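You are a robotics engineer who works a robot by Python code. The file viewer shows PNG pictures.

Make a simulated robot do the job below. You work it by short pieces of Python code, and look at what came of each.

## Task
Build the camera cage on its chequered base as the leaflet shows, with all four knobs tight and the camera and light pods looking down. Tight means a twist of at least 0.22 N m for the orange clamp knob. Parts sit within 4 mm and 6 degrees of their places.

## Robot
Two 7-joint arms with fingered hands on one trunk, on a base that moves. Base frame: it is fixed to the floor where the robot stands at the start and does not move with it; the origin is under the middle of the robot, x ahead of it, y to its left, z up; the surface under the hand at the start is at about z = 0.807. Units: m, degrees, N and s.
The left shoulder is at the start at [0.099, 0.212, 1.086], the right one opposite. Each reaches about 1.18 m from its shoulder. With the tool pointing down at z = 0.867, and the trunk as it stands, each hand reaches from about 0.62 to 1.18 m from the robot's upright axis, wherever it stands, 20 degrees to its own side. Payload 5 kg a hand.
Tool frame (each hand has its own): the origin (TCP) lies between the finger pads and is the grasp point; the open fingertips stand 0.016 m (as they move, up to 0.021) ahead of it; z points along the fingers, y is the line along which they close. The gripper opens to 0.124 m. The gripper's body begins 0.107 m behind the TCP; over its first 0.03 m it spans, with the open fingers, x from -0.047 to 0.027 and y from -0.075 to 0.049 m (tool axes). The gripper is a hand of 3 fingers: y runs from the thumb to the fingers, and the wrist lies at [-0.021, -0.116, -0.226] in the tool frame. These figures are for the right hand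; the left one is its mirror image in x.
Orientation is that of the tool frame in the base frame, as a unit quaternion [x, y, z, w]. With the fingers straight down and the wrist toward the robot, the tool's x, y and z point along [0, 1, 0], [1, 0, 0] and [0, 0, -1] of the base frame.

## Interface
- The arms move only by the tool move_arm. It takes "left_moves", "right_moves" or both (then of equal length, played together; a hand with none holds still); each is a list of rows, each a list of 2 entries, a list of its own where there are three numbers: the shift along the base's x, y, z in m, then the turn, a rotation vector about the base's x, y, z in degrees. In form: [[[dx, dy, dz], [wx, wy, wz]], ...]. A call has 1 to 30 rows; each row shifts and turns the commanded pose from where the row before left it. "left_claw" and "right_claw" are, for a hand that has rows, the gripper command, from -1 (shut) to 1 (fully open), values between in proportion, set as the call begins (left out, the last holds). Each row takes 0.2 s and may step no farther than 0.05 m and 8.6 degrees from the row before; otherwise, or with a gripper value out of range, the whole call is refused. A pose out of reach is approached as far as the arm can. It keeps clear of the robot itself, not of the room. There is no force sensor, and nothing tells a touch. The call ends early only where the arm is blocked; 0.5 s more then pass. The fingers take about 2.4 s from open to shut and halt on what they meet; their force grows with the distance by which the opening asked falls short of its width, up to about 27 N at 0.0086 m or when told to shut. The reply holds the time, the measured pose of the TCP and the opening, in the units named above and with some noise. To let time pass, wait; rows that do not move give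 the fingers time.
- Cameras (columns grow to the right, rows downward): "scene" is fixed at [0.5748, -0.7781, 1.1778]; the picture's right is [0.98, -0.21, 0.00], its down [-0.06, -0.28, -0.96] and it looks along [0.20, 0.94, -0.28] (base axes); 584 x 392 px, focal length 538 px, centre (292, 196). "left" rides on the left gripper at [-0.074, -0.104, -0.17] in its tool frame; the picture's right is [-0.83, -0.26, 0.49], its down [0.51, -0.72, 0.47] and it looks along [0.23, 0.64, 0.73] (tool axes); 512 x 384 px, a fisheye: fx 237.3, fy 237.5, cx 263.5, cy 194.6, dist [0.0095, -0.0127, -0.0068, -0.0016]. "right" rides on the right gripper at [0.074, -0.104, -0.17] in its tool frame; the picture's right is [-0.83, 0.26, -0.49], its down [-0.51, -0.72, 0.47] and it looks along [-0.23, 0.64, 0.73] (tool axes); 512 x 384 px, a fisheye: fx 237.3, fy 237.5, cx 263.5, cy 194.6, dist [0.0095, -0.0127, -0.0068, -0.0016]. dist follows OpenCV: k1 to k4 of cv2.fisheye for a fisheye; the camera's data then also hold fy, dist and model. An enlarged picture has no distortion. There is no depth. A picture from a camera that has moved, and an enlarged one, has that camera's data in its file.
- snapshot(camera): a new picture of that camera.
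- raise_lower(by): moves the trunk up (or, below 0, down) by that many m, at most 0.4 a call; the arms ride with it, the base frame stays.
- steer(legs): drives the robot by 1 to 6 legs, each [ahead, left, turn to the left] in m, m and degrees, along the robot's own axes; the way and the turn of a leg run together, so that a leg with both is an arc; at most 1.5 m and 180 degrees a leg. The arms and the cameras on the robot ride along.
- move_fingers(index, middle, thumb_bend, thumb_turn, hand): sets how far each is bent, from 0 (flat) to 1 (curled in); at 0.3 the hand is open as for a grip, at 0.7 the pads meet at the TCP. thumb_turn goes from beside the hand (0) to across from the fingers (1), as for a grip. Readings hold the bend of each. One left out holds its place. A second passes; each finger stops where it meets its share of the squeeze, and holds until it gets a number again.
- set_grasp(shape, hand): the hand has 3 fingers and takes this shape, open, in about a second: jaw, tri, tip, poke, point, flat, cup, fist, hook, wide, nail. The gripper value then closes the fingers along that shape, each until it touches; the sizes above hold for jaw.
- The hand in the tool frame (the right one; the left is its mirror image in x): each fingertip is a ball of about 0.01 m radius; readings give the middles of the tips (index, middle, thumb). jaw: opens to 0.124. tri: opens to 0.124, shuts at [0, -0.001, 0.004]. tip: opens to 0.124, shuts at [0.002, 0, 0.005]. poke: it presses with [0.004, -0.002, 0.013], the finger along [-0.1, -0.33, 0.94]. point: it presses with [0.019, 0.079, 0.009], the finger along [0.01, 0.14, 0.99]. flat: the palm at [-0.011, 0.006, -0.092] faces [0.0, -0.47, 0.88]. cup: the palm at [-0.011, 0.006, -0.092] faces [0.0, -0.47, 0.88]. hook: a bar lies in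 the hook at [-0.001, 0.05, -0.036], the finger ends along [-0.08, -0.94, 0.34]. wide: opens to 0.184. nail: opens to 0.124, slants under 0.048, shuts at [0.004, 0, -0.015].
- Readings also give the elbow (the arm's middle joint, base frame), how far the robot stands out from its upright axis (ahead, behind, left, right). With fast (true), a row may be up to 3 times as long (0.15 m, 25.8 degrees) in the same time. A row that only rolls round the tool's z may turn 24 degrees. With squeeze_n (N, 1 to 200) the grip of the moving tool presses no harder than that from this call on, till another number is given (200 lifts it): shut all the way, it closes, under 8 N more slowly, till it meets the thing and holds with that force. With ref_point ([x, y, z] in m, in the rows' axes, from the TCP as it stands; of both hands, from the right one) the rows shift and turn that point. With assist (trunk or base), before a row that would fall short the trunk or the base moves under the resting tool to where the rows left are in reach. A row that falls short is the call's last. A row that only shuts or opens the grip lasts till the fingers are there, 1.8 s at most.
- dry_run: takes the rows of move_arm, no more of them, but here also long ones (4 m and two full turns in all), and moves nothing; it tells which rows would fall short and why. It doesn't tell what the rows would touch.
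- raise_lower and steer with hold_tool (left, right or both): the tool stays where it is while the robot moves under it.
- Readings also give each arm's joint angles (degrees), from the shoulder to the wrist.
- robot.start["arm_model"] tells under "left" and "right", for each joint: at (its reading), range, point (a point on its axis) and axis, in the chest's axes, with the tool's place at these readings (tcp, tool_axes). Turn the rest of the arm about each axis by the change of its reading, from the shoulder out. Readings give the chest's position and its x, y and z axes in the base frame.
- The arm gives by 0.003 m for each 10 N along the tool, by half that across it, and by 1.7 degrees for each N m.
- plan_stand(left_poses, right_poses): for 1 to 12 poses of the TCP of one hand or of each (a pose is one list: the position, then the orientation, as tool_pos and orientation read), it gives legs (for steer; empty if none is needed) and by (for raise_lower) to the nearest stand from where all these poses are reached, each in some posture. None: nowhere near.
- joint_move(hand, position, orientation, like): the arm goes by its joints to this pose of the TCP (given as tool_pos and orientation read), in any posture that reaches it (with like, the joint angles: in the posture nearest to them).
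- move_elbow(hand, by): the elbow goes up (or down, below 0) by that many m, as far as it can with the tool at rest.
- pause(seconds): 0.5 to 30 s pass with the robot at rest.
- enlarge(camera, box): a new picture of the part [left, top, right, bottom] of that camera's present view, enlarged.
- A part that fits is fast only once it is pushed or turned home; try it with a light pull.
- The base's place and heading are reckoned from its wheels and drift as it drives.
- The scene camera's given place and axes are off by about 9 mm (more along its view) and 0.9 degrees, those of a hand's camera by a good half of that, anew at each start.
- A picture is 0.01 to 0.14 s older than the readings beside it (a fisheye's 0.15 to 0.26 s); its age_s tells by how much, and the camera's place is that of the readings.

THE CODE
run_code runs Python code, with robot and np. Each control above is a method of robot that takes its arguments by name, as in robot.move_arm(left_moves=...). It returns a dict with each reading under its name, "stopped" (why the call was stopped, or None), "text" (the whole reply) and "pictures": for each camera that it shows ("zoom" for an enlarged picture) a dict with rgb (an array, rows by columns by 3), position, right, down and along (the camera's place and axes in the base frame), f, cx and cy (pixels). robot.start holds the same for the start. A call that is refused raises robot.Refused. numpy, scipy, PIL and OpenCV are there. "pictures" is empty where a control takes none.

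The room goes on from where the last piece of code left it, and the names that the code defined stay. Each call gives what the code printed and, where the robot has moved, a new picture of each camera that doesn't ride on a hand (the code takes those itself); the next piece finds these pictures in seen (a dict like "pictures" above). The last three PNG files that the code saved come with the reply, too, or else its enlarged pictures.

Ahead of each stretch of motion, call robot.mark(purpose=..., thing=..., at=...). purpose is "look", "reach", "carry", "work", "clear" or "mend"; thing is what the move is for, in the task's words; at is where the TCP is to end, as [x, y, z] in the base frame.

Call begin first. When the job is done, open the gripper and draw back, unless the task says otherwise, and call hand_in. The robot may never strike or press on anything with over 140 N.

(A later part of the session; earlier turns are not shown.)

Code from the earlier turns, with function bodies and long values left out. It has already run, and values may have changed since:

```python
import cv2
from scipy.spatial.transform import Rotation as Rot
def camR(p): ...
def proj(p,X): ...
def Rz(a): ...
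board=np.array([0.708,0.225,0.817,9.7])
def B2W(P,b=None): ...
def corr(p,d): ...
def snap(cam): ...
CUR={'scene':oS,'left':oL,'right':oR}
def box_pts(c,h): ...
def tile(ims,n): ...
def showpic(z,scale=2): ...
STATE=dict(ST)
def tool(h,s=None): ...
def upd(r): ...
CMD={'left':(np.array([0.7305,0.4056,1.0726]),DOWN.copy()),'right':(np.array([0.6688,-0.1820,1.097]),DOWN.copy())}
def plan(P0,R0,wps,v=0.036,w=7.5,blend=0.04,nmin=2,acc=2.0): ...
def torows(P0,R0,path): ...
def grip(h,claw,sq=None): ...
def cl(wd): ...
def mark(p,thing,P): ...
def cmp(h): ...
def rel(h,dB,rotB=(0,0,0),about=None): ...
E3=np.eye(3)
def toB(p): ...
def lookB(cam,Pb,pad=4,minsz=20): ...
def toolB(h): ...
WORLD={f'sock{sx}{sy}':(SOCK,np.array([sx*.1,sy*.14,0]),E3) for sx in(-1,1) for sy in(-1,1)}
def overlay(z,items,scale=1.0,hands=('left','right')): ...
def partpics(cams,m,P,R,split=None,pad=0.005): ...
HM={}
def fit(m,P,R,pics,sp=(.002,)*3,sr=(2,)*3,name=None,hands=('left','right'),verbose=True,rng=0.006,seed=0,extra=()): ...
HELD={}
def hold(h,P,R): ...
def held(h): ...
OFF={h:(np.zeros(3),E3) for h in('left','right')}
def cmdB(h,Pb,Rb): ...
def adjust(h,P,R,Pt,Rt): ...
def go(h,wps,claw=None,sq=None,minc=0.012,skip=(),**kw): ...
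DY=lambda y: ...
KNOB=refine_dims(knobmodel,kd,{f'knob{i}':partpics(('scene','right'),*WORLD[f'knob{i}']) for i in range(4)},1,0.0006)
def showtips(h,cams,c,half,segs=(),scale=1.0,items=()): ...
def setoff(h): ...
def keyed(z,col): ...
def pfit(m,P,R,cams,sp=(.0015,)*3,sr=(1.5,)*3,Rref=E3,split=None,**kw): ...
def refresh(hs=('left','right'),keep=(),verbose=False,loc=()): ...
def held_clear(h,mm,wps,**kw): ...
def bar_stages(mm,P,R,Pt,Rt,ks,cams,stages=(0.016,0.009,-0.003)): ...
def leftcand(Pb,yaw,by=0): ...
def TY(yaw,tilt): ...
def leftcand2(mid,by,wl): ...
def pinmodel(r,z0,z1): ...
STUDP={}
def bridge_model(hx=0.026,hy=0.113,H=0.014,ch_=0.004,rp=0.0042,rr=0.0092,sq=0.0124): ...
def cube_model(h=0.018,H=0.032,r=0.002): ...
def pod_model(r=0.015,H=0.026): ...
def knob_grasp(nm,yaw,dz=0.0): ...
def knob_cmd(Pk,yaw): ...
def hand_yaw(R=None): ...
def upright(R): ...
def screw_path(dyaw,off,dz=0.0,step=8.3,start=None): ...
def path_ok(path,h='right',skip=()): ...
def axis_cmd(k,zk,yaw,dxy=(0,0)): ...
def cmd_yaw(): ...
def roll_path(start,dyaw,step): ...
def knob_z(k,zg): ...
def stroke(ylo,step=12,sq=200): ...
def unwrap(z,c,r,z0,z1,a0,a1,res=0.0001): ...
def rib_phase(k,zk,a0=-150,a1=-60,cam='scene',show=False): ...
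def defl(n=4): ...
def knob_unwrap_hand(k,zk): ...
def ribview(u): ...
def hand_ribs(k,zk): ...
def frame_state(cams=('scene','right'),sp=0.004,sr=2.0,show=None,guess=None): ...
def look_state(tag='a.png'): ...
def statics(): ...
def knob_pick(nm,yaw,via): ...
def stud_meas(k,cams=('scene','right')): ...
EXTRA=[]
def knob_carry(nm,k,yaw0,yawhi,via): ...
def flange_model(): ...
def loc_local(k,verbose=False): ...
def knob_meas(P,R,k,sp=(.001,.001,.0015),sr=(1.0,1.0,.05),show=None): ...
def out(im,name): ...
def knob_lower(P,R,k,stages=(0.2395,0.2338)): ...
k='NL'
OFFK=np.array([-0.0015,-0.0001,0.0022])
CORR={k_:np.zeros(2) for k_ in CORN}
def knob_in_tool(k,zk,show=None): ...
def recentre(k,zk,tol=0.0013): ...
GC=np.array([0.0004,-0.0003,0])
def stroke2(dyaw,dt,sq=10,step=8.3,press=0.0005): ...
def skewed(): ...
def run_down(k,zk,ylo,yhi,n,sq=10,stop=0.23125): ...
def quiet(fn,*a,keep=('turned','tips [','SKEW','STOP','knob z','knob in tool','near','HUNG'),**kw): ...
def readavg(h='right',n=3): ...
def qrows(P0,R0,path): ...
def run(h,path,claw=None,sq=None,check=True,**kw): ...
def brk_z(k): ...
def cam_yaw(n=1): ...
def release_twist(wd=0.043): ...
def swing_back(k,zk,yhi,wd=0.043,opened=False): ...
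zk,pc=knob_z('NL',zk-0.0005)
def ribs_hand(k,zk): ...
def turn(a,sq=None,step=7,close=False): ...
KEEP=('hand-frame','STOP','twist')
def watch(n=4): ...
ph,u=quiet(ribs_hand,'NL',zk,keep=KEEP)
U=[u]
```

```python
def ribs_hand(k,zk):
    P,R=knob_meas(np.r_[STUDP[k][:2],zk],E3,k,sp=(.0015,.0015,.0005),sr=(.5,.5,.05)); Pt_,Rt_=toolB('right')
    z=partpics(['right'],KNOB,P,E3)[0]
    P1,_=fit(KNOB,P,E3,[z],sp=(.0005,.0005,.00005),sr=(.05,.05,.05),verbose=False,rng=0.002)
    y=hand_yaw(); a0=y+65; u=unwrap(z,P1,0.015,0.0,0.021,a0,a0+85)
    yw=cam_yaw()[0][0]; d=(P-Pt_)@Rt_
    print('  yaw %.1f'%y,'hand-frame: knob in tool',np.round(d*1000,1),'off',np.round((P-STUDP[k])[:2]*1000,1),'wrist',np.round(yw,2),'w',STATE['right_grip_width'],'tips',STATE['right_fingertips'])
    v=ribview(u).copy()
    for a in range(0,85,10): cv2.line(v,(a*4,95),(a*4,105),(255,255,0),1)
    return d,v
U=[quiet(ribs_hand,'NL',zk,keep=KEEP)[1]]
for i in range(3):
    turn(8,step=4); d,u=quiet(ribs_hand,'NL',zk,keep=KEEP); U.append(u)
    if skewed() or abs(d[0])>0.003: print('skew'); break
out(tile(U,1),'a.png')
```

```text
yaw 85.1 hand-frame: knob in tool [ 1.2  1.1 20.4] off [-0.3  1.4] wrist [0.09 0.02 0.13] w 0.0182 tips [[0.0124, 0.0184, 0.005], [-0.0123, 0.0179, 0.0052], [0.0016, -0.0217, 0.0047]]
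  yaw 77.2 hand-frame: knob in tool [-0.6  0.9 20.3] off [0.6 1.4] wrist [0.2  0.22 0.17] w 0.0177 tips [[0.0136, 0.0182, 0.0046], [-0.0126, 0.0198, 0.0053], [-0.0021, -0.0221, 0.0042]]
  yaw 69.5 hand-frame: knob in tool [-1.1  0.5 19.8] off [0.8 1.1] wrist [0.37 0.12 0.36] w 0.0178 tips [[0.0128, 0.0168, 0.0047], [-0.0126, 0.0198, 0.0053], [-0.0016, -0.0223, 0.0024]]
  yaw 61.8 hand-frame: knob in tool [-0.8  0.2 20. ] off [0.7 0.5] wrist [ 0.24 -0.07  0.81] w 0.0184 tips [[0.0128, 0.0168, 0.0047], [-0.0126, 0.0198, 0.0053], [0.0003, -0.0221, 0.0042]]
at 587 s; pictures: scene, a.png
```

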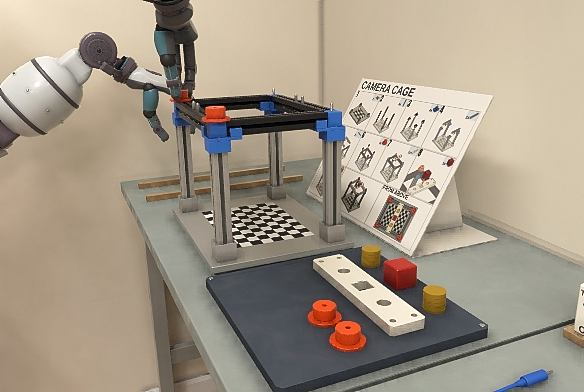

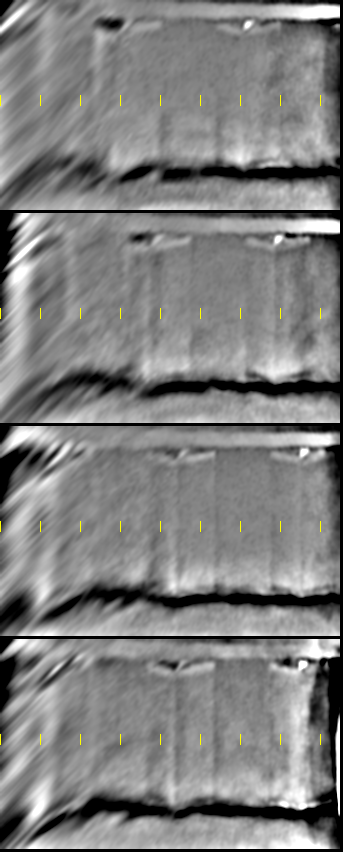

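```python
tw=release_twist(0.038)
d,u=quiet(ribs_hand,'NL',zk,keep=KEEP); U.append(u); out(tile(U[-2:],1),'a.png'); knob_z('NL',zk)
```

```text
loaded [ 0.24 -0.07  0.81] free [ 0.24 -0.07  0.09] twist 0.43 Nm shift [-0.2 -0.3 -0.2] tips [[0.0128, 0.0168, 0.0047], [-0.0126, 0.0198, 0.0053], [0.0003, -0.0221, 0.0042]]
  yaw 61.3 hand-frame: knob in tool [-0.1 -1.3 20.5] off [-0. -0.] wrist [ 0.25 -0.07  0.09] w 0.0366 tips [[0.0126, 0.0281, 0.0049], [-0.0125, 0.0284, 0.0052], [-0.0004, -0.0306, 0.005]]
  knob z 230.96 / 231.01 x off -0.6
at 590 s; pictures: scene, a.png
```

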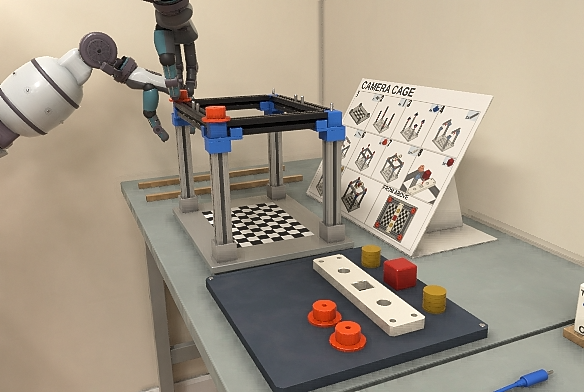

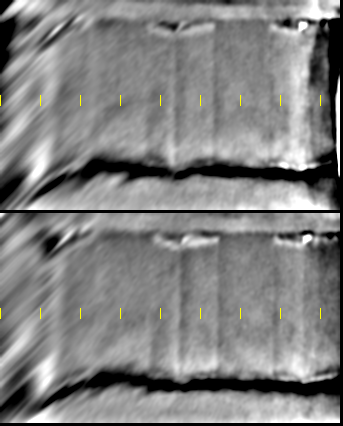

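```python
WORLD['knobNL']=(KNOB,np.r_[STUDP['NL'][:2],0.231],E3); TWIST={'NL':tw}
ZG=0.0208
def axis_cmd(k,zk,yaw,dxy=(0,0)):
    return B2W(np.r_[STUDP[k][:2]+dxy,zk+ZG]-OFFK),Rz(board[3])@DY(yaw)
def recentre(k,zk,tol=0.0013,ztol=0.0008,learn=True):
    d,dt=knob_in_tool(k,zk); e=d[:2]-(DY(cmd_yaw())@GC)[:2]; ez=ZG-dt[2]
    if np.linalg.norm(e)>tol or abs(ez)>ztol:
        run('right',plan(*CMD['right'],[rel('right',np.r_[e*0.85,ez*0.9])],v=0.002))
        if learn: CORR[k]+=e*0.85
        d,dt=knob_in_tool(k,zk)
    elif learn: CORR[k]+=e*0.5
    return dt
mark('clear','orange knob',rel('right',[0,0,0.035])[0])
OFFK=np.array([-0.0007,0.0012,0.0018]); kNR=WORLD['knobNR']
g=axis_cmd('NR',0.231,70)
up=rel('right',[0,0,0.04]); mark('mend','orange knob',g[0])
go('right',[up,(g[0]+[0,0,0.04],g[1]),(g[0]+[0,0,0.022],g[1])],claw=cl(0.043),skip=('knobNL','knobNR'),blend=0.015)
WORLD.pop('knobNR'); d,dt=knob_in_tool('NR',0.231,show='a.png')
```

```text
sim 11 rows q [117  35 -98 107 101 -48 -12] err 0.0000 margin 27 elbow [-0.36 -0.63  0.54] [('brkNL', (0.086, 'hand')), ('brkNR', (0.094, 'hand')), ('barL', (0.1, 'hand'))]
right t 592.8 tcpB [ -99.3 -139.   273.5] read-cmd [-0.2  2.1  1.5] [ 0.14  0.08 -0.11] w 0.0411 elbowB [-0.36 -0.62  0.53] q [116  35 -97 107 101 -49 -11]
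right no board: readings used
  off stud [-0.1  0.3] scene-only x 0.1 z 230.7 230.8 tilt [ 0.7 -0.2] tips [[0.0127, 0.0309, 0.0047], [-0.0129, 0.0307, 0.0042], [0.0006, -0.0318, 0.0038]]
  knob in tool [-1.8 -2.3 42.3] board [  0.9  -2.4 -42.3]
at 593 s; pictures: scene, a.png
```

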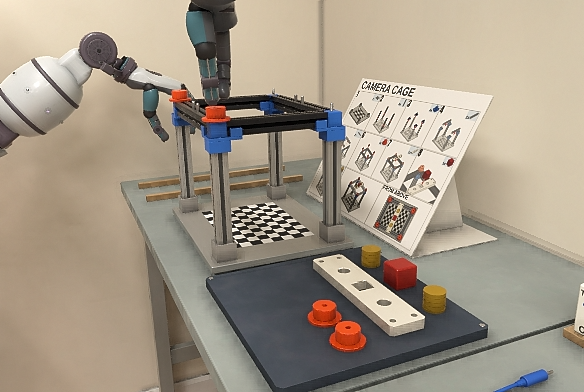

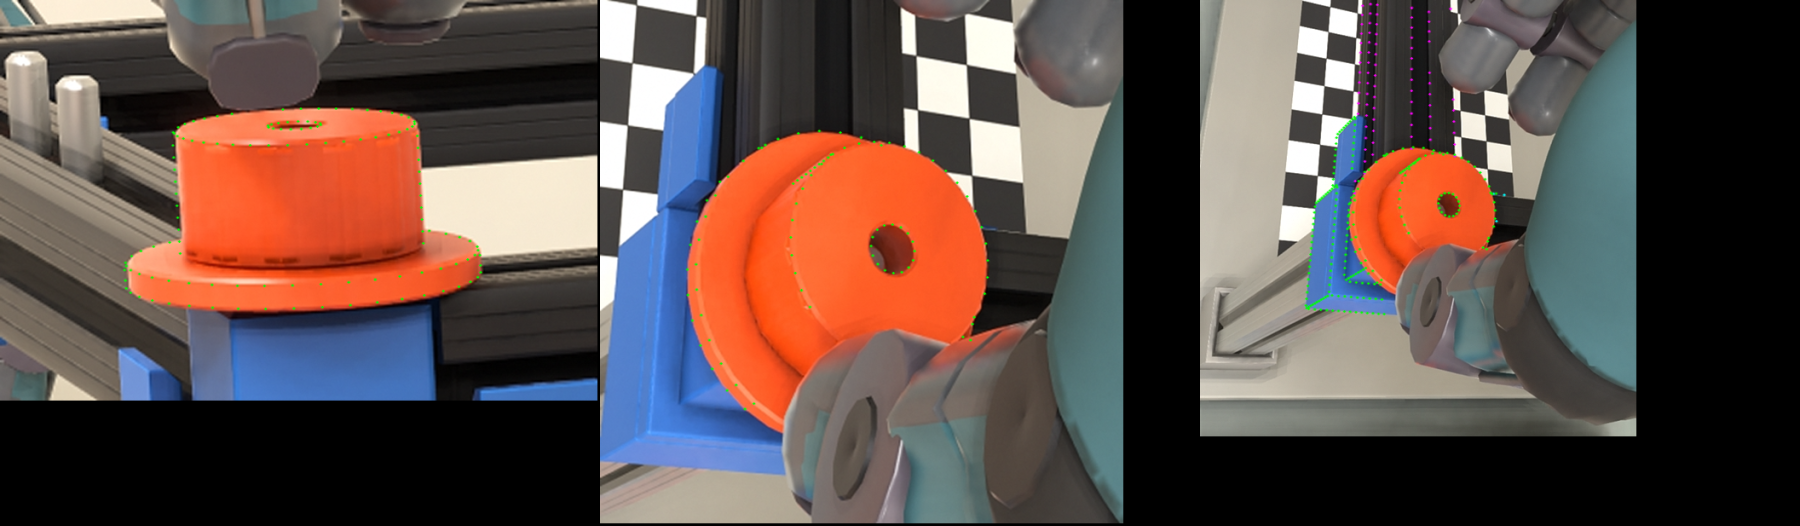

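```python
def tighten(k,zk=0.231,first=10,free=12,maxa=120,goal=0.58):
    run('right',[CMD['right']],claw=-1,sq=20,check=False)
    d,u=quiet(ribs_hand,k,zk,keep=KEEP); U=[u]; base=cam_yaw()[0][0][2]; tot=0; dev=0
    if STATE['right_grip_width']>0.0225 or skewed(): print('poor grip'); return U,'grip'
    while tot<maxa:
        a=first if tot==0 else (free if dev<0.15 else 6 if dev<0.4 else 4)
        turn(a,step=5); tot+=a; d,u=quiet(ribs_hand,k,zk,keep=KEEP); U.append(u); dev=cam_yaw()[0][0][2]-base; print('   turned',tot,'give %.2f'%dev)
        if dev>goal: return U,'ok'
        if skewed() or abs(d[0])>0.003: return U,'skew'
    return U,'more'
e=d[:2]-(DY(cmd_yaw())@GC)[:2]
A=rel('right',np.r_[e*0.85,-0.006]); Bq=rel('right',np.r_[e*0.85,ZG-dt[2]])
run('right',plan(*CMD['right'],[A,Bq],v=0.012)); dt=recentre('NR',0.231,learn=False)
mark('work','orange knob',CMD['right'][0])
U,st=tighten('NR',first=8,free=7,maxa=40); print(st); out(tile(U,3),'a.png')
```

```text
right t 594.5 tcpB [ -97.8 -140.9  251.8] read-cmd [0.2 2.2 1.3] [ 0.14  0.08 -0.11] w 0.0411 elbowB [-0.36 -0.63  0.52] q [114  35 -98 106  99 -48 -12]
right no board: readings used
  off stud [-0.1 -0.8] scene-only x -0.1 z 230.8 230.8 tilt [ 0.7 -0.2] tips [[0.0127, 0.0309, 0.0047], [-0.0129, 0.0307, 0.0042], [0.0006, -0.0318, 0.0038]]
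  knob in tool [ 1.  -1.1 21.7] board [ -1.4  -0.6 -21.7]
right t 595.6 tcpB [ -99.  -141.8  251.1] read-cmd [-0.2  1.7  1.4] [ 0.14  0.08 -0.11] w 0.0411 elbowB [-0.36 -0.63  0.52] q [114  35 -98 106  99 -48 -11]
right no board: readings used
  off stud [0.  0.4] scene-only x 0.2 z 230.7 230.7 tilt [ 0.6 -0.1] tips [[0.0127, 0.0309, 0.0047], [-0.0129, 0.0307, 0.0042], [0.0006, -0.0318, 0.0038]]
  knob in tool [-0.1  1.5 22.7] board [  0.6   1.3 -22.7]
  yaw 69.4 hand-frame: knob in tool [ 0.8  0.2 20.5] off [0.1 0.2] wrist [ 0.11  0.07 -0.29] w 0.0194 tips [[0.013, 0.0179, 0.005], [-0.0126, 0.0164, 0.0046], [0.0001, -0.0225, 0.0026]]
  yaw 61.8 hand-frame: knob in tool [-0.4  0.5 19.9] off [0.4 0.2] wrist [0.22 0.19 0.43] w 0.0194 tips [[0.0116, 0.0177, 0.0048], [-0.0128, 0.0162, 0.0048], [-0.0021, -0.0222, 0.0032]]
   turned 8 give 0.72
ok
at 600 s; pictures: scene, a.png
```

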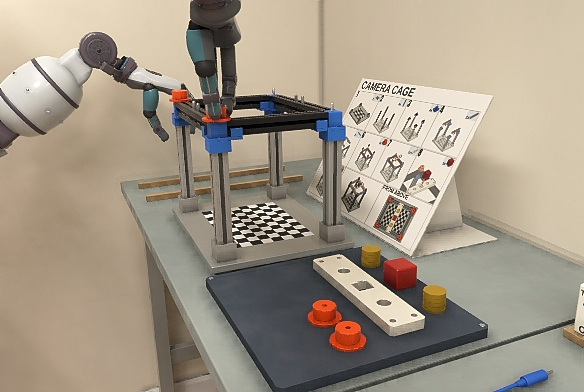

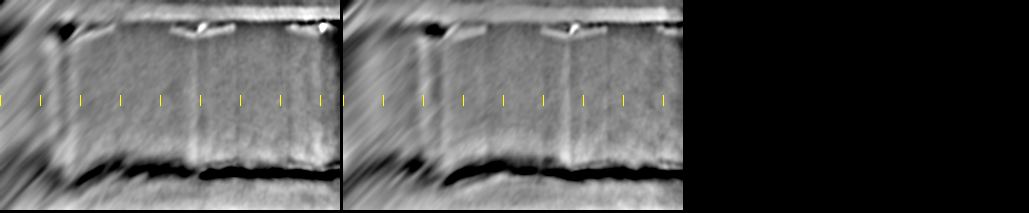

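```python
turn(5,step=4); d,u=quiet(ribs_hand,'NR',0.231,keep=KEEP); U.append(u); yw=cam_yaw()[0][0][2]
if yw<0.7 and not skewed() and abs(d[0])<0.003:
    turn(5,step=4); d,u=quiet(ribs_hand,'NR',0.231,keep=KEEP); U.append(u)
out(tile(U,4),'a.png')
```

```text
yaw 57.5 hand-frame: knob in tool [ 0.5  0.4 20.3] off [-0.1  0. ] wrist [0.46 0.02 0.59] w 0.019 tips [[0.0131, 0.0182, 0.0051], [-0.0128, 0.0162, 0.0048], [-0.0012, -0.0233, 0.0026]]
  yaw 52.5 hand-frame: knob in tool [ 0.8  0.2 20.3] off [-0.4 -0. ] wrist [ 0.06 -0.22  0.46] w 0.0184 tips [[0.0123, 0.0183, 0.0052], [-0.0128, 0.0162, 0.0048], [0.0014, -0.0226, 0.0041]]
at 603 s; pictures: scene, a.png
```

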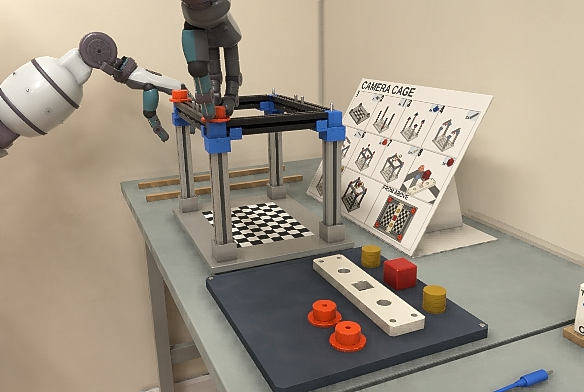

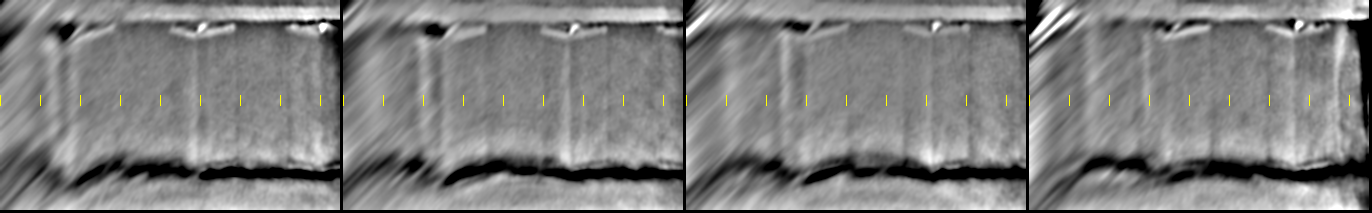

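```python
tw=release_twist(0.040)
d,u=quiet(ribs_hand,'NR',0.231,keep=KEEP); U.append(u); out(tile(U[-2:],2),'a.png')
```

```text
loaded [ 0.06 -0.22  0.43] free [ 0.09 -0.25  0.26] twist 0.11 Nm shift [-0.1  0.2 -0.2] tips [[0.0123, 0.0183, 0.0052], [-0.0128, 0.0162, 0.0048], [0.0014, -0.0226, 0.0041]]
  yaw 51.8 hand-frame: knob in tool [ 0.3  0.5 20.4] off [-0.2  0. ] wrist [ 0.09 -0.25  0.26] w 0.0411 tips [[0.0135, 0.0301, 0.0051], [-0.012, 0.0306, 0.0048], [0.0004, -0.0309, 0.0046]]
at 606 s; pictures: scene, a.png
```

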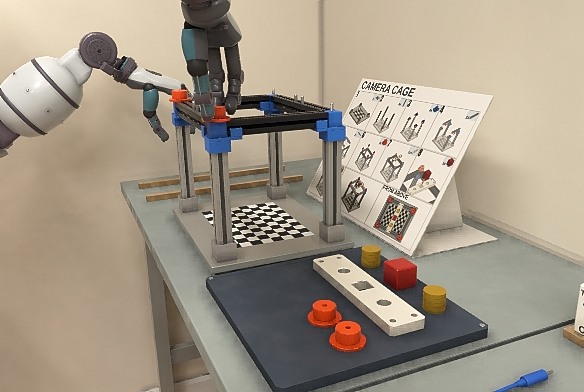

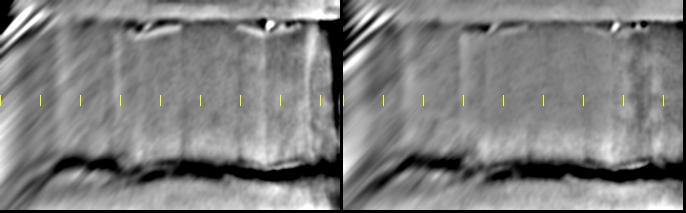

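```python
def fish_rays(p,uv):
    x=(uv[:,0]-p['cx'])/p['f']; y=(uv[:,1]-p['cy'])/p['fy']; td=np.hypot(x,y); th=td.copy(); k=p['dist']
    for _ in range(8): th=td/(1+k[0]*th**2+k[1]*th**4+k[2]*th**6+k[3]*th**8)
    s=np.sin(th)/np.maximum(td,1e-9); return np.c_[x*s,y*s,np.cos(th)]@camR(p)
def grab():
    o=CUR['right']; ps=[snap('right') for _ in range(2)]; p=toB(corr(ps[0],o['d'])); p['rgb']=np.mean([q['rgb'].astype(np.float32) for q in ps],0); return p
def relrot(A,Bp,show=None):
    ga,gb=[cv2.cvtColor(np.clip(q['rgb'],0,255).astype(np.uint8),cv2.COLOR_RGB2GRAY) for q in(A,Bp)]
    gb=np.clip(gb.astype(np.float32)*np.median(ga[ga>20])/np.median(gb[gb>20]),0,255).astype(np.uint8)
    H,W=ga.shape; yy,xx=np.mgrid[:H,:W]; mask=((np.hypot(xx-A['cx'],yy-A['cy'])<245)&(cv2.dilate(HM['right'][:H,:W].astype(np.uint8),np.ones((25,25)))==0)).astype(np.uint8)
    pa=cv2.goodFeaturesToTrack(ga,600,0.003,5,mask=mask); pb,st,er=cv2.calcOpticalFlowPyrLK(ga,gb,pa,None,winSize=(11,11),maxLevel=2)
    pa=pa[:,0][st[:,0]==1]; pb=pb[:,0][st[:,0]==1]; d=fish_rays(A,pa); O=A['position']
    def hit(z): return O+d*((z-O[2])/np.minimum(d[:,2],-1e-3))[:,None]
    X=hit(-0.004); off=(X[:,0]<-0.21)|(X[:,0]>0.4)|(X[:,1]>0.48); X[off]=hit(-0.815)[off]; ok=d[:,2]<-0.15
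    for nm,(m,P,R) in WORLD.items():
        if nm.startswith(('post','brk','bar','knob')):
            lo,hi=m.p.min(0)-0.008,m.p.max(0)+0.008; o=(O-P)@R; dl=d@R; t1=(lo-o)/dl; t2=(hi-o)/dl; ok&=~(np.minimum(t1,t2).max(1)<np.maximum(t1,t2).min(1))
    Pt_,_=toolB('right'); v=Pt_+[0,0,0.01]-O; ok&=np.linalg.norm(np.cross(d,v),axis=1)>0.06
    X,pa,pb=X[ok],pa[ok],pb[ok]
    def f(x): return ((proj(A,(X-Pt_-x[:3]*1e-3)@Rot.from_rotvec(np.radians(x[3:])).as_matrix()+Pt_)-proj(A,X))-(pb-pa)).ravel()
    from scipy.optimize import least_squares
    s=least_squares(f,np.zeros(6),loss='soft_l1',f_scale=0.1); s=least_squares(f,s.x,loss='cauchy',f_scale=0.1); r=np.linalg.norm(s.fun.reshape(-1,2),axis=1)
    sd=0.1*np.sqrt(np.diag(np.linalg.inv(s.jac.T@s.jac)))
    print('  picture: hand moved',np.round(s.x[:3],2),'mm turned',np.round(s.x[3:],2),'sd yaw %.3f'%sd[5],'n',len(X),'inl %.2f'%(r<0.3).mean())
    if show:
        im=showpic(A,1.6).copy()
        for a,b,e in zip(pa,pb,r): cv2.line(im,tuple(int(v) for v in a*1.6),tuple(int(v) for v in (a+(b-a)*8)*1.6),(0,255,0) if e<0.3 else (255,0,0),1)
        out(im,show)
    return s.x
def release_twist(wd=0.043,show=None):
    refresh(['right'],loc=('none',)); y0=cam_yaw()[0][0]; A=grab(); t0=STATE['right_fingertips']
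    run('right',[CMD['right']],claw=cl(wd),check=False); upd(robot.pause(seconds=0.5)); y1=cam_yaw()[0][0]; Bp=grab(); x=relrot(A,Bp,show)
    print('  loaded',np.round(y0,2),'free',np.round(y1,2),'twist by reading %.2f Nm'%((y0[2]-y1[2])/1.7),'by picture %.2f Nm'%(-x[5]/1.7)); return (y0[2]-y1[2])/1.7,-x[5]/1.7
def turn(a,sq=None,step=7,close=False):
    r=run('right',([CMD['right']] if close else [])+roll_path(CMD['right'],-a,step),claw=-1 if close else None,sq=sq,check=False)
    print('   twist reading at once %.2f'%cam_yaw()[0][0][2]); return r
mark('work','orange knob',CMD['right'][0])
run('right',[CMD['right']],claw=-1,sq=22,check=False)
d,u=quiet(ribs_hand,'NR',0.231,keep=KEEP); U=[u]
for a in (8,5):
    turn(a,step=5); d,u=quiet(ribs_hand,'NR',0.231,keep=KEEP); U.append(u)
    if skewed() or abs(d[0])>0.003: break
out(tile(U,4),'a.png')
```

```text
yaw 51.8 hand-frame: knob in tool [-0.3  1.5 21.4] off [0.5 0.8] wrist [ 0.21 -0.28  0.19] w 0.0202 tips [[0.0118, 0.0173, 0.0051], [-0.0137, 0.0177, 0.0039], [-0.0005, -0.0229, 0.0027]]
   twist reading at once 0.09
  yaw 43.6 hand-frame: knob in tool [-0.7  0.3 19.7] off [-0.1  0.1] wrist [ 0.21 -0.13  0.16] w 0.0193 tips [[0.0121, 0.0176, 0.0056], [-0.0137, 0.0177, 0.0039], [-0.002, -0.0226, 0.0029]]
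   twist reading at once 0.64
  yaw 39.1 hand-frame: knob in tool [-0.5  0.9 20.2] off [0.1 0.4] wrist [ 0.25 -0.22  0.7 ] w 0.0193 tips [[0.0128, 0.0175, 0.0043], [-0.0137, 0.0177, 0.0039], [-0.002, -0.0226, 0.0029]]
at 611 s; pictures: scene, a.png
```

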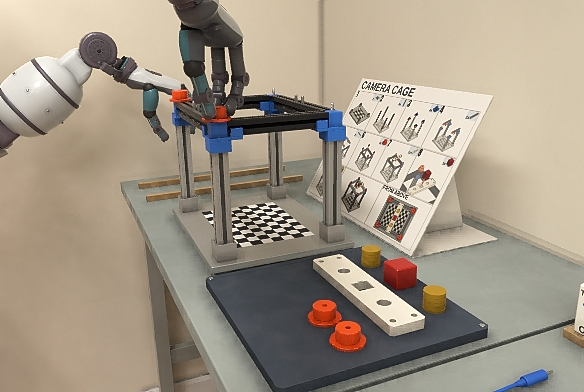

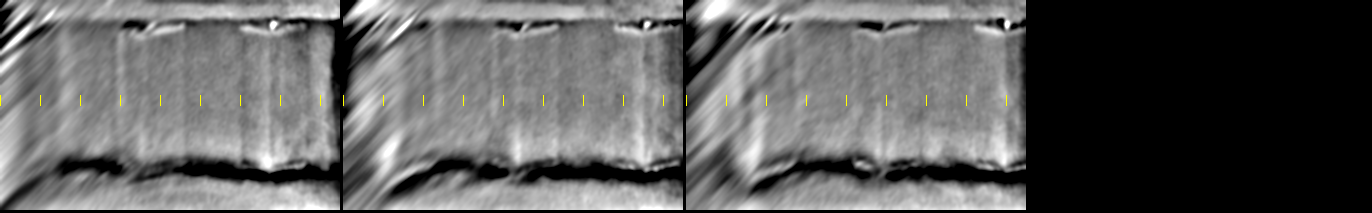

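```python
tw=release_twist(0.040,show='a.png')
```

```text
picture: hand moved [ 0.22 -0.17  0.01] mm turned [ 0.03 -0.01 -0.36] sd yaw 0.004 n 241 inl 0.79
  loaded [ 0.25 -0.22  0.7 ] free [ 0.28 -0.23  0.27] twist by reading 0.26 Nm by picture 0.21 Nm
at 613 s; pictures: scene, a.png
```

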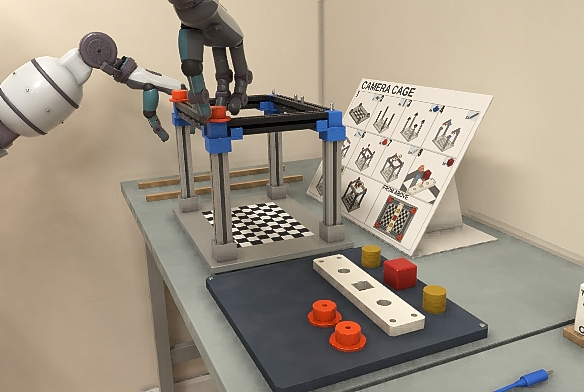

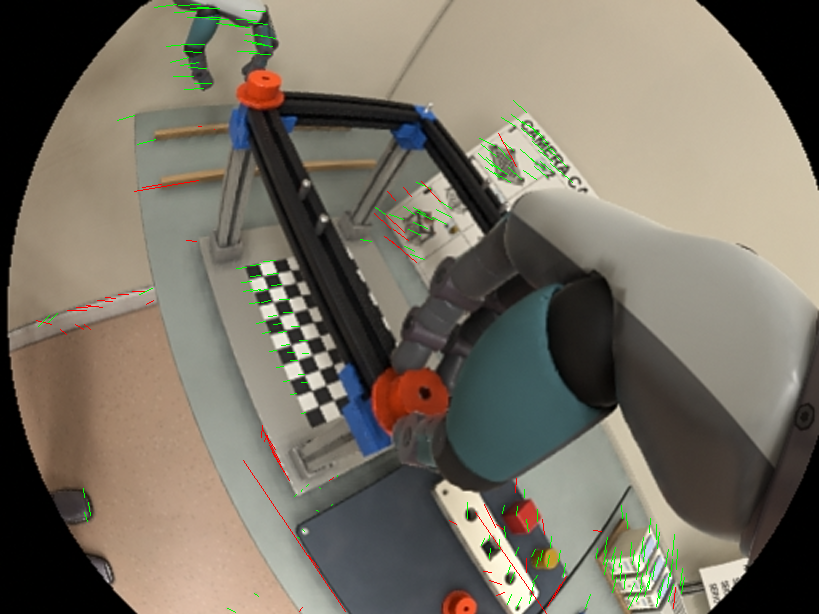

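```python
run('right',roll_path(CMD['right'],-10,6),check=False)
run('right',[CMD['right']],claw=-1,sq=24,check=False)
d,u=quiet(ribs_hand,'NR',0.231,keep=KEEP); U=[u]
for a in (14,4,3):
    turn(a,step=5); d,u=quiet(ribs_hand,'NR',0.231,keep=KEEP); U.append(u)
    if skewed() or abs(d[0])>0.003 or cam_yaw()[0][0][2]>0.9: break
out(tile(U,4),'a.png')
```

```text
yaw 28.8 hand-frame: knob in tool [ 0.8 -0.6 19.7] off [-0.1 -0.5] wrist [-0.02 -0.08  0.16] w 0.0189 tips [[0.0118, 0.0183, 0.0052], [-0.0136, 0.0156, 0.0041], [0.0, -0.0235, 0.0029]]
   twist reading at once 0.35
  yaw 14.9 hand-frame: knob in tool [ 0.2 -1.2 18.7] off [-0.1  0.4] wrist [-0.08 -0.09  0.4 ] w 0.0173 tips [[0.0123, 0.0157, 0.0052], [-0.0121, 0.0173, 0.0055], [-0.0025, -0.0231, 0.0026]]
   twist reading at once 0.58
  yaw 11.3 hand-frame: knob in tool [-0.3 -1.1 18.9] off [-0.2  0.4] wrist [-0.05  0.01  0.69] w 0.0171 tips [[0.0132, 0.0154, 0.0059], [-0.0121, 0.0173, 0.0055], [-0.0019, -0.0234, 0.0029]]
   twist reading at once 0.57
  yaw 8.3 hand-frame: knob in tool [-0.4 -0.7 19.7] off [-0.2  0.7] wrist [ 0.01 -0.21  0.59] w 0.0171 tips [[0.0132, 0.0154, 0.0059], [-0.0125, 0.0178, 0.0049], [-0.0019, -0.0234, 0.0029]]
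at 620 s; pictures: scene, a.png
```

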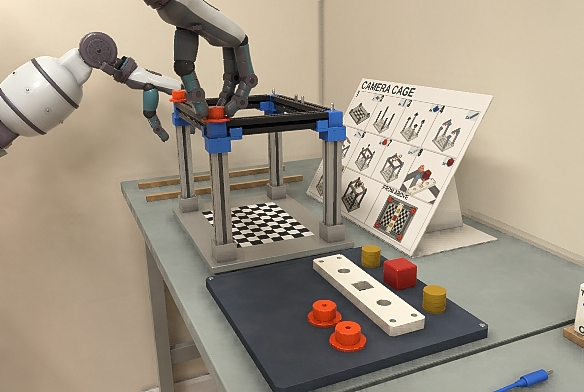

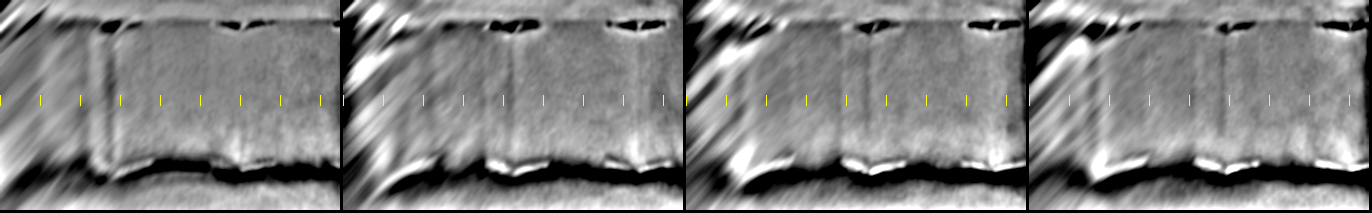

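```python
tw=release_twist(0.042); d,u=quiet(ribs_hand,'NR',0.231,keep=KEEP); out(tile([U[-1],u],2),'a.png'); knob_z('NR',0.231)
```

```text
picture: hand moved [ 0.04 -0.18  0.28] mm turned [-0.03 -0.05 -0.52] sd yaw 0.005 n 286 inl 0.57
  loaded [ 0.01 -0.21  0.59] free [ 0.01 -0.04 -0.05] twist by reading 0.38 Nm by picture 0.31 Nm
  yaw 7.5 hand-frame: knob in tool [-0.6 -0.1 20.5] off [0.2 1. ] wrist [ 0.01 -0.05 -0.06] w 0.043 tips [[0.0122, 0.03, 0.0047], [-0.0137, 0.0305, 0.0054], [-0.0004, -0.032, 0.0031]]
  knob z 230.95 / 230.97 x off 0.2
at 623 s; pictures: scene, a.png
```

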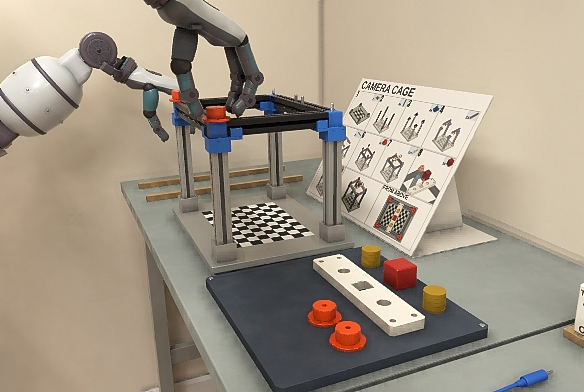

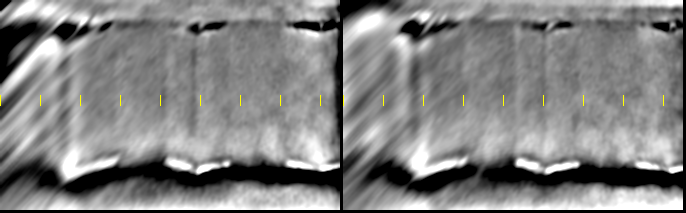

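```python
WORLD['knobNR']=(KNOB,np.r_[STUDP['NR'][:2],0.231],E3); TWIST['NR']=tw
KC=np.array([0.0004,-0.0003,0.0208])
mark('clear','orange knob',rel('right',[0,0,0.035])[0])
up=rel('right',[0,0,0.035])
OFF['right']=(Rz(board[3])@np.array([-0.001,0.0015,0.002]),E3)
def knob_pick(nm,yaw,via,skip=()):
    mark('reach','orange knob',knob_grasp(nm,yaw)[0])
    go('right',via+[knob_grasp(nm,yaw,0.12),knob_grasp(nm,yaw,0.028)],claw=cl(0.044),skip=(nm,)+skip,blend=0.02)
    refresh(['right'],loc=('right',))
    P,R,pics=pfit(KNOB,WORLD[nm][1],E3,('scene','right'),sp=(.001,.001,.0004),sr=(.05,.05,.05),name=nm); WORLD[nm]=(KNOB,P,E3)
    Pt_,Rt_=toolB('right'); e=P-Rt_@KC-Pt_; print(' to go',np.round(e*1000,1))
    go('right',[rel('right',np.r_[e[:2],-0.01]),rel('right',e)],skip=(nm,),v=0.016)
    grip('right',-1,sq=12); print(STATE['right_fingertips'])
    refresh(['right'],loc=('right',))
    P,R,pics=pfit(KNOB,WORLD[nm][1],E3,('scene','right'),sp=(.001,.001,.001),sr=(1,1,.05),name=nm)
    hold('right',P,E3); print('in hand',HELD['right'][0]); assert 0.016<STATE['right_grip_width']<0.03
    return P,pics
P,pics=knob_pick('knob2',10,[up,cmdB('right',np.array([-0.05,-0.33,0.28]),DY(10))],skip=('knobNR',))
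out(tile([overlay(z,[(KNOB,P,E3)],1.0) for z in pics],2),'b.png')
```

```text
sim 15 rows q [ 103   49 -108  103   47  -42   56] err 0.0000 margin 25 elbow [-0.45 -0.7   0.44] [('brkNR', (0.085, 'hand')), ('barR', (0.099, 'hand')), ('knob3', (0.099, 'hand'))]
right t 626.0 tcpB [ -31.9 -387.4   46.3] read-cmd [1.4 2.6 0.1] [ 0.   -0.16  0.05] w 0.0421 elbowB [-0.45 -0.7   0.44] q [ 104   48 -109  103   47  -42   57]
fit knob2 P [ -34.6 -388.    -0.7] dP [ 0.1  0.1 -0.1] dR [ 0. -0.  0.] sd [0.08 0.08 0.09] [0.05 0.05 0.05] n [130, 92] inl 0.93 score 0.399
  rot err [ 0. -0.  0.]
 to go [ -1.8  -2.3 -26.2]
 sim 3 rows q [ 102   48 -109  101   45  -40   58] err 0.0000 margin 38 elbow [-0.45 -0.7   0.43] [('knob3', (0.074, 'hand')), ('bridge', (0.078, 'hand')), ('tray', (0.087, 'hand'))]
right t 627.5 tcpB [ -34.6 -388.5   18.9] read-cmd [ 0.5  3.9 -1.1] [ 0.   -0.16 -0.11] w 0.0421 elbowB [-0.44 -0.7   0.43] q [ 102   48 -110  102   44  -40   58]
right t 628.8 tcpB [ -34.7 -388.9   18.7] read-cmd [ 0.5  3.5 -1.3] [ 0.   -0.16 -0.11] w 0.0233 elbowB [-0.44 -0.7   0.43] q [ 102   48 -110  102   44  -40   58]
[[0.0136, 0.0204, 0.0037], [-0.013, 0.0211, 0.0043], [0.0006, -0.0196, 0.0031]]
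fit knob2 P [ -32.8 -388.     0.4] dP [1.8 0.  1.1] dR [-0.61  0.56  0.  ] sd [0.21 0.14 0.12] [0.44 0.61 0.05] n [62, 53] inl 0.93 score 0.366
  rot err [-0.61  0.56  0.  ]
in hand [0.0004 0.0025 0.019 ]
at 629 s; pictures: scene, b.png
```

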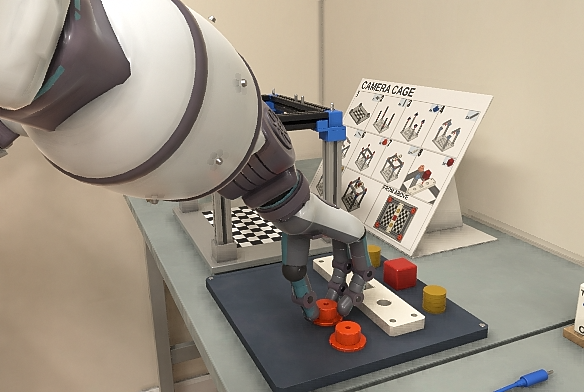

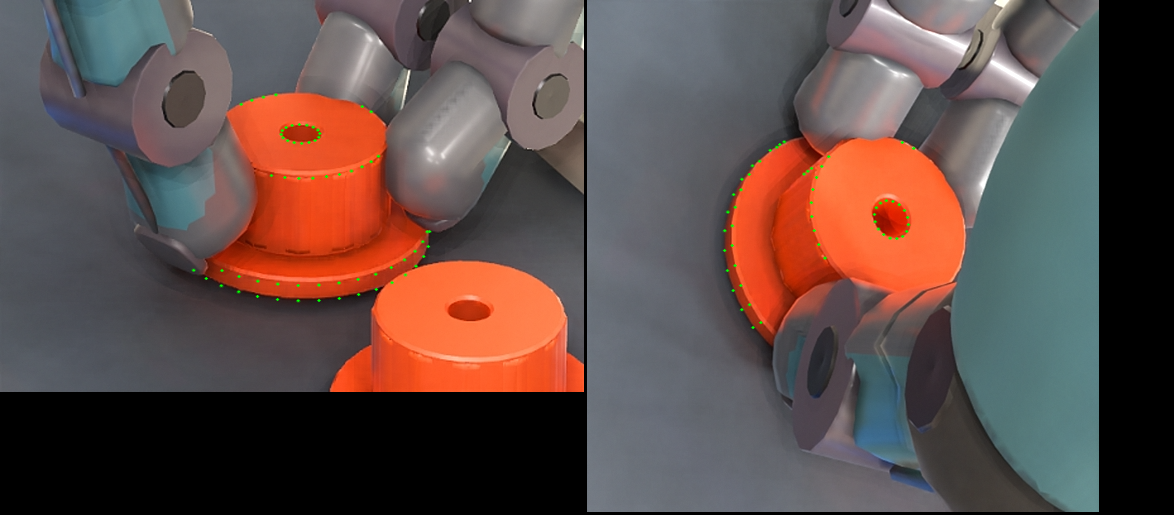

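```python
def resync(h='right',base=np.array([0,0.0008,0.0015]),th=0.0018):
    d=(tool(h)[0]-CMD[h][0])@Rz(board[3])-base; d=np.where(np.abs(d)>th,d*0.8,0)
    if d.any(): CMD[h]=(CMD[h][0]+Rz(board[3])@d,CMD[h][1]); print('resync',np.round(d*1000,1))
    setoff(h)
resync(); cmp('right')
def knob_carry(nm,k,yaw0,yawhi,via):
    m_,P0,_=WORLD.pop(nm); S=np.r_[STUDP[k][:2],0.2434]
    w=[knob_cmd(P0+[0,0,0.045],yaw0)]+[knob_cmd(p,y) for p,y in via]+[knob_cmd(S+[0,0,0.028],yawhi),knob_cmd(S+[0,0,0.007],yawhi)]
    mark('carry','orange knob',knob_cmd(S-[0,0,0.0085],yawhi)[0])
    assert held_clear('right',KNOB,w[:-1])>0.012
    go('right',w)
    refresh(['right'],loc=('right',)); resync(); cmp('right'); P,R=held('right')
    EXTRA[:]=[(KNOB,P,R)]; stud_meas(k,('scene',)); EXTRA[:]=[]
    return knob_meas(P,E3,k,sp=(.002,)*3,sr=(2,2,.05),show='a.png')
STUDP['FL'][:2]=[0.1002,0.1398]
for yaw in (-40,-30,85,95,105):
    tgt=axis_cmd('FL',0.235,yaw); mid=axis_cmd('FL',0.235,40)
    print(yaw,robot.dry_run(right_moves=torows(*CMD['right'],[(CMD['right'][0]+[0,0,0.27],CMD['right'][1]),mid,tgt]))['text'].split('\n')[0][:160])
P,R=knob_carry('knob2','FL',10,85,[([-0.03,-0.34,0.24],25),([0.0,-0.24,0.29],40),([0.08,0.09,0.29],80)])
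```

```text
resync [ 0.   2.1 -2.3]
right true tcpB [ -35.3 -388.8   19.4] true-cmd [-0.2  1.4  1.6] [-0.01 -0.21  0.02]
-40 right hand would fall short: row 3 (row 3: joint 2 at its end (1 is at the shoulder); short by 0.0 m and 3.0 degrees; the last pose is in reach with the trunk m
-30 every row is in reach
85 every row is in reach
95 every row is in reach
105 right hand would fall short: row 3 (row 3: joint 2 at its end (1 is at the shoulder); short by 0.002 m and 8.0 degrees; no clear posture reaches the last pose f
 held clear (np.float64(0.0218), 'knob3', array([-0.04, -0.39,  0.03]))
 sim 24 rows q [110 -14 -88  36 116 -65 -51] err 0.0000 margin 9 elbow [-0.25 -0.24  0.49] [('knob3', (0.085, 'hand')), ('bridge', (0.089, 'hand')), ('brkFL', (0.09, 'hand'))]
right t 634.6 tcpB [ 99.9 136.8 272.7] read-cmd [-0.6  1.   4.9] [ 0.17 -0.27 -0.08] w 0.0214 elbowB [-0.25 -0.24  0.49] q [109 -15 -86  35 114 -66 -51]
resync [0.  0.  2.3]
right true tcpB [ 99.3 137.  271.8] true-cmd [-1.2  1.2  1.7] [ 0.2  -0.29 -0.13]
fit studFL P [100.  139.8 228.8] dP [-0.2  0.  -0. ] dR [0. 0. 0.] sd [0.3  0.73 0.17] [0.05 0.05 0.05] n [36] inl 0.58 score 0.382
  off stud [-0.5 -0.6] scene-only x -0.5 z 252.4 252.5 tilt [ 0.2 -1.3] tips [[0.0117, 0.0219, 0.0045], [-0.0113, 0.0212, 0.005], [-0.0001, -0.0201, 0.0037]]
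at 635 s; pictures: scene, a.png
```

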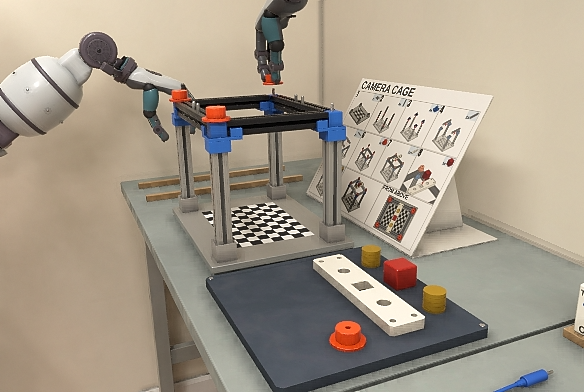

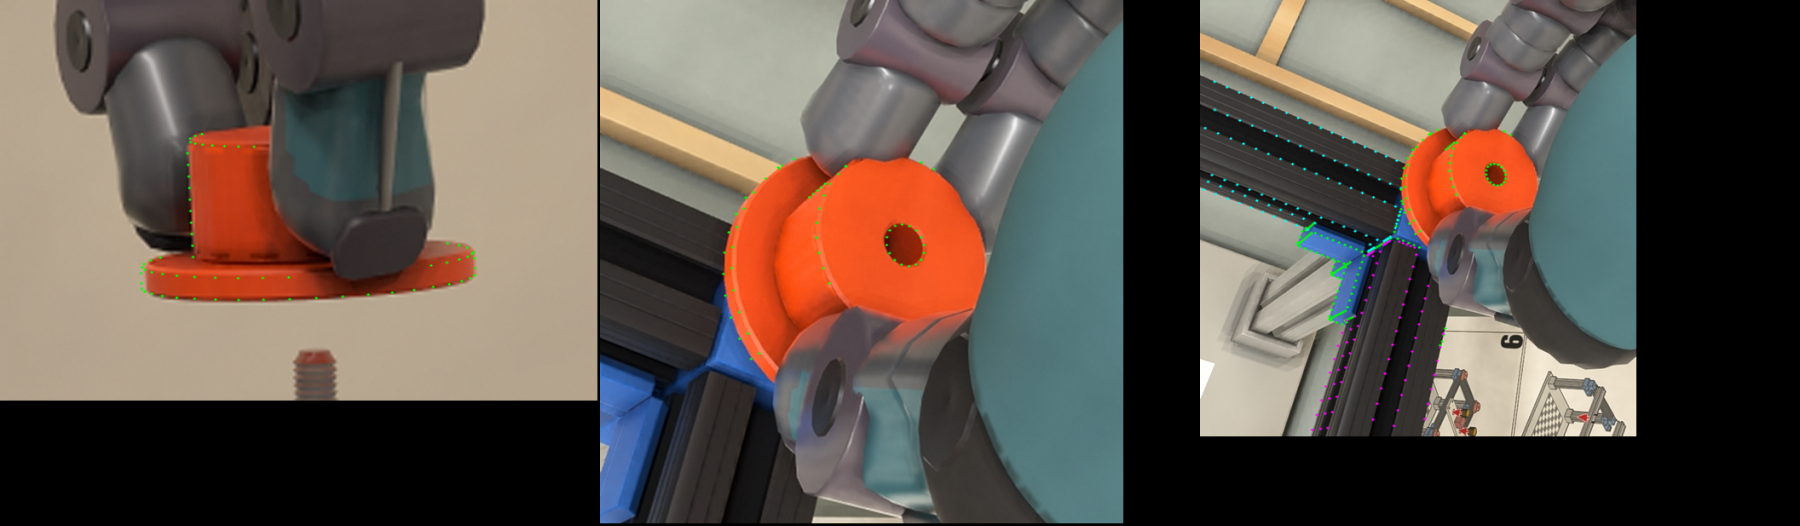

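```python
def knob_set(P,R,k):
    S=np.r_[STUDP[k][:2],0.2434]
    for it in range(3):
        e=P-S; tg=np.r_[S[:2]+0.25*e[:2],0.2452 if it==0 else max(P[2]-0.0005,0.2442)]
        run('right',plan(*CMD['right'],[adjust('right',P,R,tg,upright(R) if it==0 else R)],v=0.003,w=1.0))
        P,R=knob_meas(np.r_[S[:2],tg[2]],E3,k)
        if np.linalg.norm((P-S)[:2])<0.0012: return knob_lower(P,R,k)
    return P,R,False
P,R,ok=knob_set(P,R,'FL'); print(ok)
```

```text
right t 636.4 tcpB [101.2 135.6 264.1] read-cmd [-0.1 -0.7  1.2] [-0.05 -0.18 -0.08] w 0.0214 elbowB [-0.25 -0.22  0.48] q [108 -16 -86  32 114 -68 -52]
  off stud [-0.  -1.8] scene-only x -0.1 z 245.2 245.2 tilt [-0.3  0.1] tips [[0.0117, 0.0219, 0.0045], [-0.0113, 0.0212, 0.005], [-0.0001, -0.0201, 0.0037]]
right t 637.7 tcpB [101.3 137.6 264.6] read-cmd [ 0.  -0.   2.2] [-0.05 -0.18 -0.08] w 0.0214 elbowB [-0.26 -0.22  0.48] q [108 -17 -86  31 114 -68 -52]
  off stud [-0.1  0.3] scene-only x -0.1 z 244.1 244.1 tilt [-0.2  0.1] tips [[0.0117, 0.0219, 0.0045], [-0.0113, 0.0212, 0.005], [-0.0001, -0.0201, 0.0037]]
right t 639.4 tcpB [101.  136.  258.7] read-cmd [-0.4 -1.5  0.9] [-0.16 -0.17 -0.08] w 0.0211 elbowB [-0.25 -0.22  0.48] q [108 -17 -86  31 114 -68 -52]
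  off stud [-0.3 -0.8] scene-only x -0.4 z 239.1 239.1 tilt [-0.3  0.1] tips [[0.0117, 0.0219, 0.0045], [-0.0113, 0.0212, 0.005], [-0.0001, -0.0201, 0.0037]]
right t 640.8 tcpB [102.7 137.3 254.8] read-cmd [ 1.2 -0.4  2.3] [-0.05 -0.18 -0.08] w 0.0208 elbowB [-0.26 -0.22  0.48] q [108 -17 -86  31 114 -67 -53]
  off stud [-0.  -0.1] scene-only x 0.0 z 234.8 234.9 tilt [ 0.5 -0.2] tips [[0.0117, 0.0219, 0.0045], [-0.0118, 0.02, 0.0046], [-0.0001, -0.0201, 0.0037]]
True
at 641 s; pictures: scene, a.png
```

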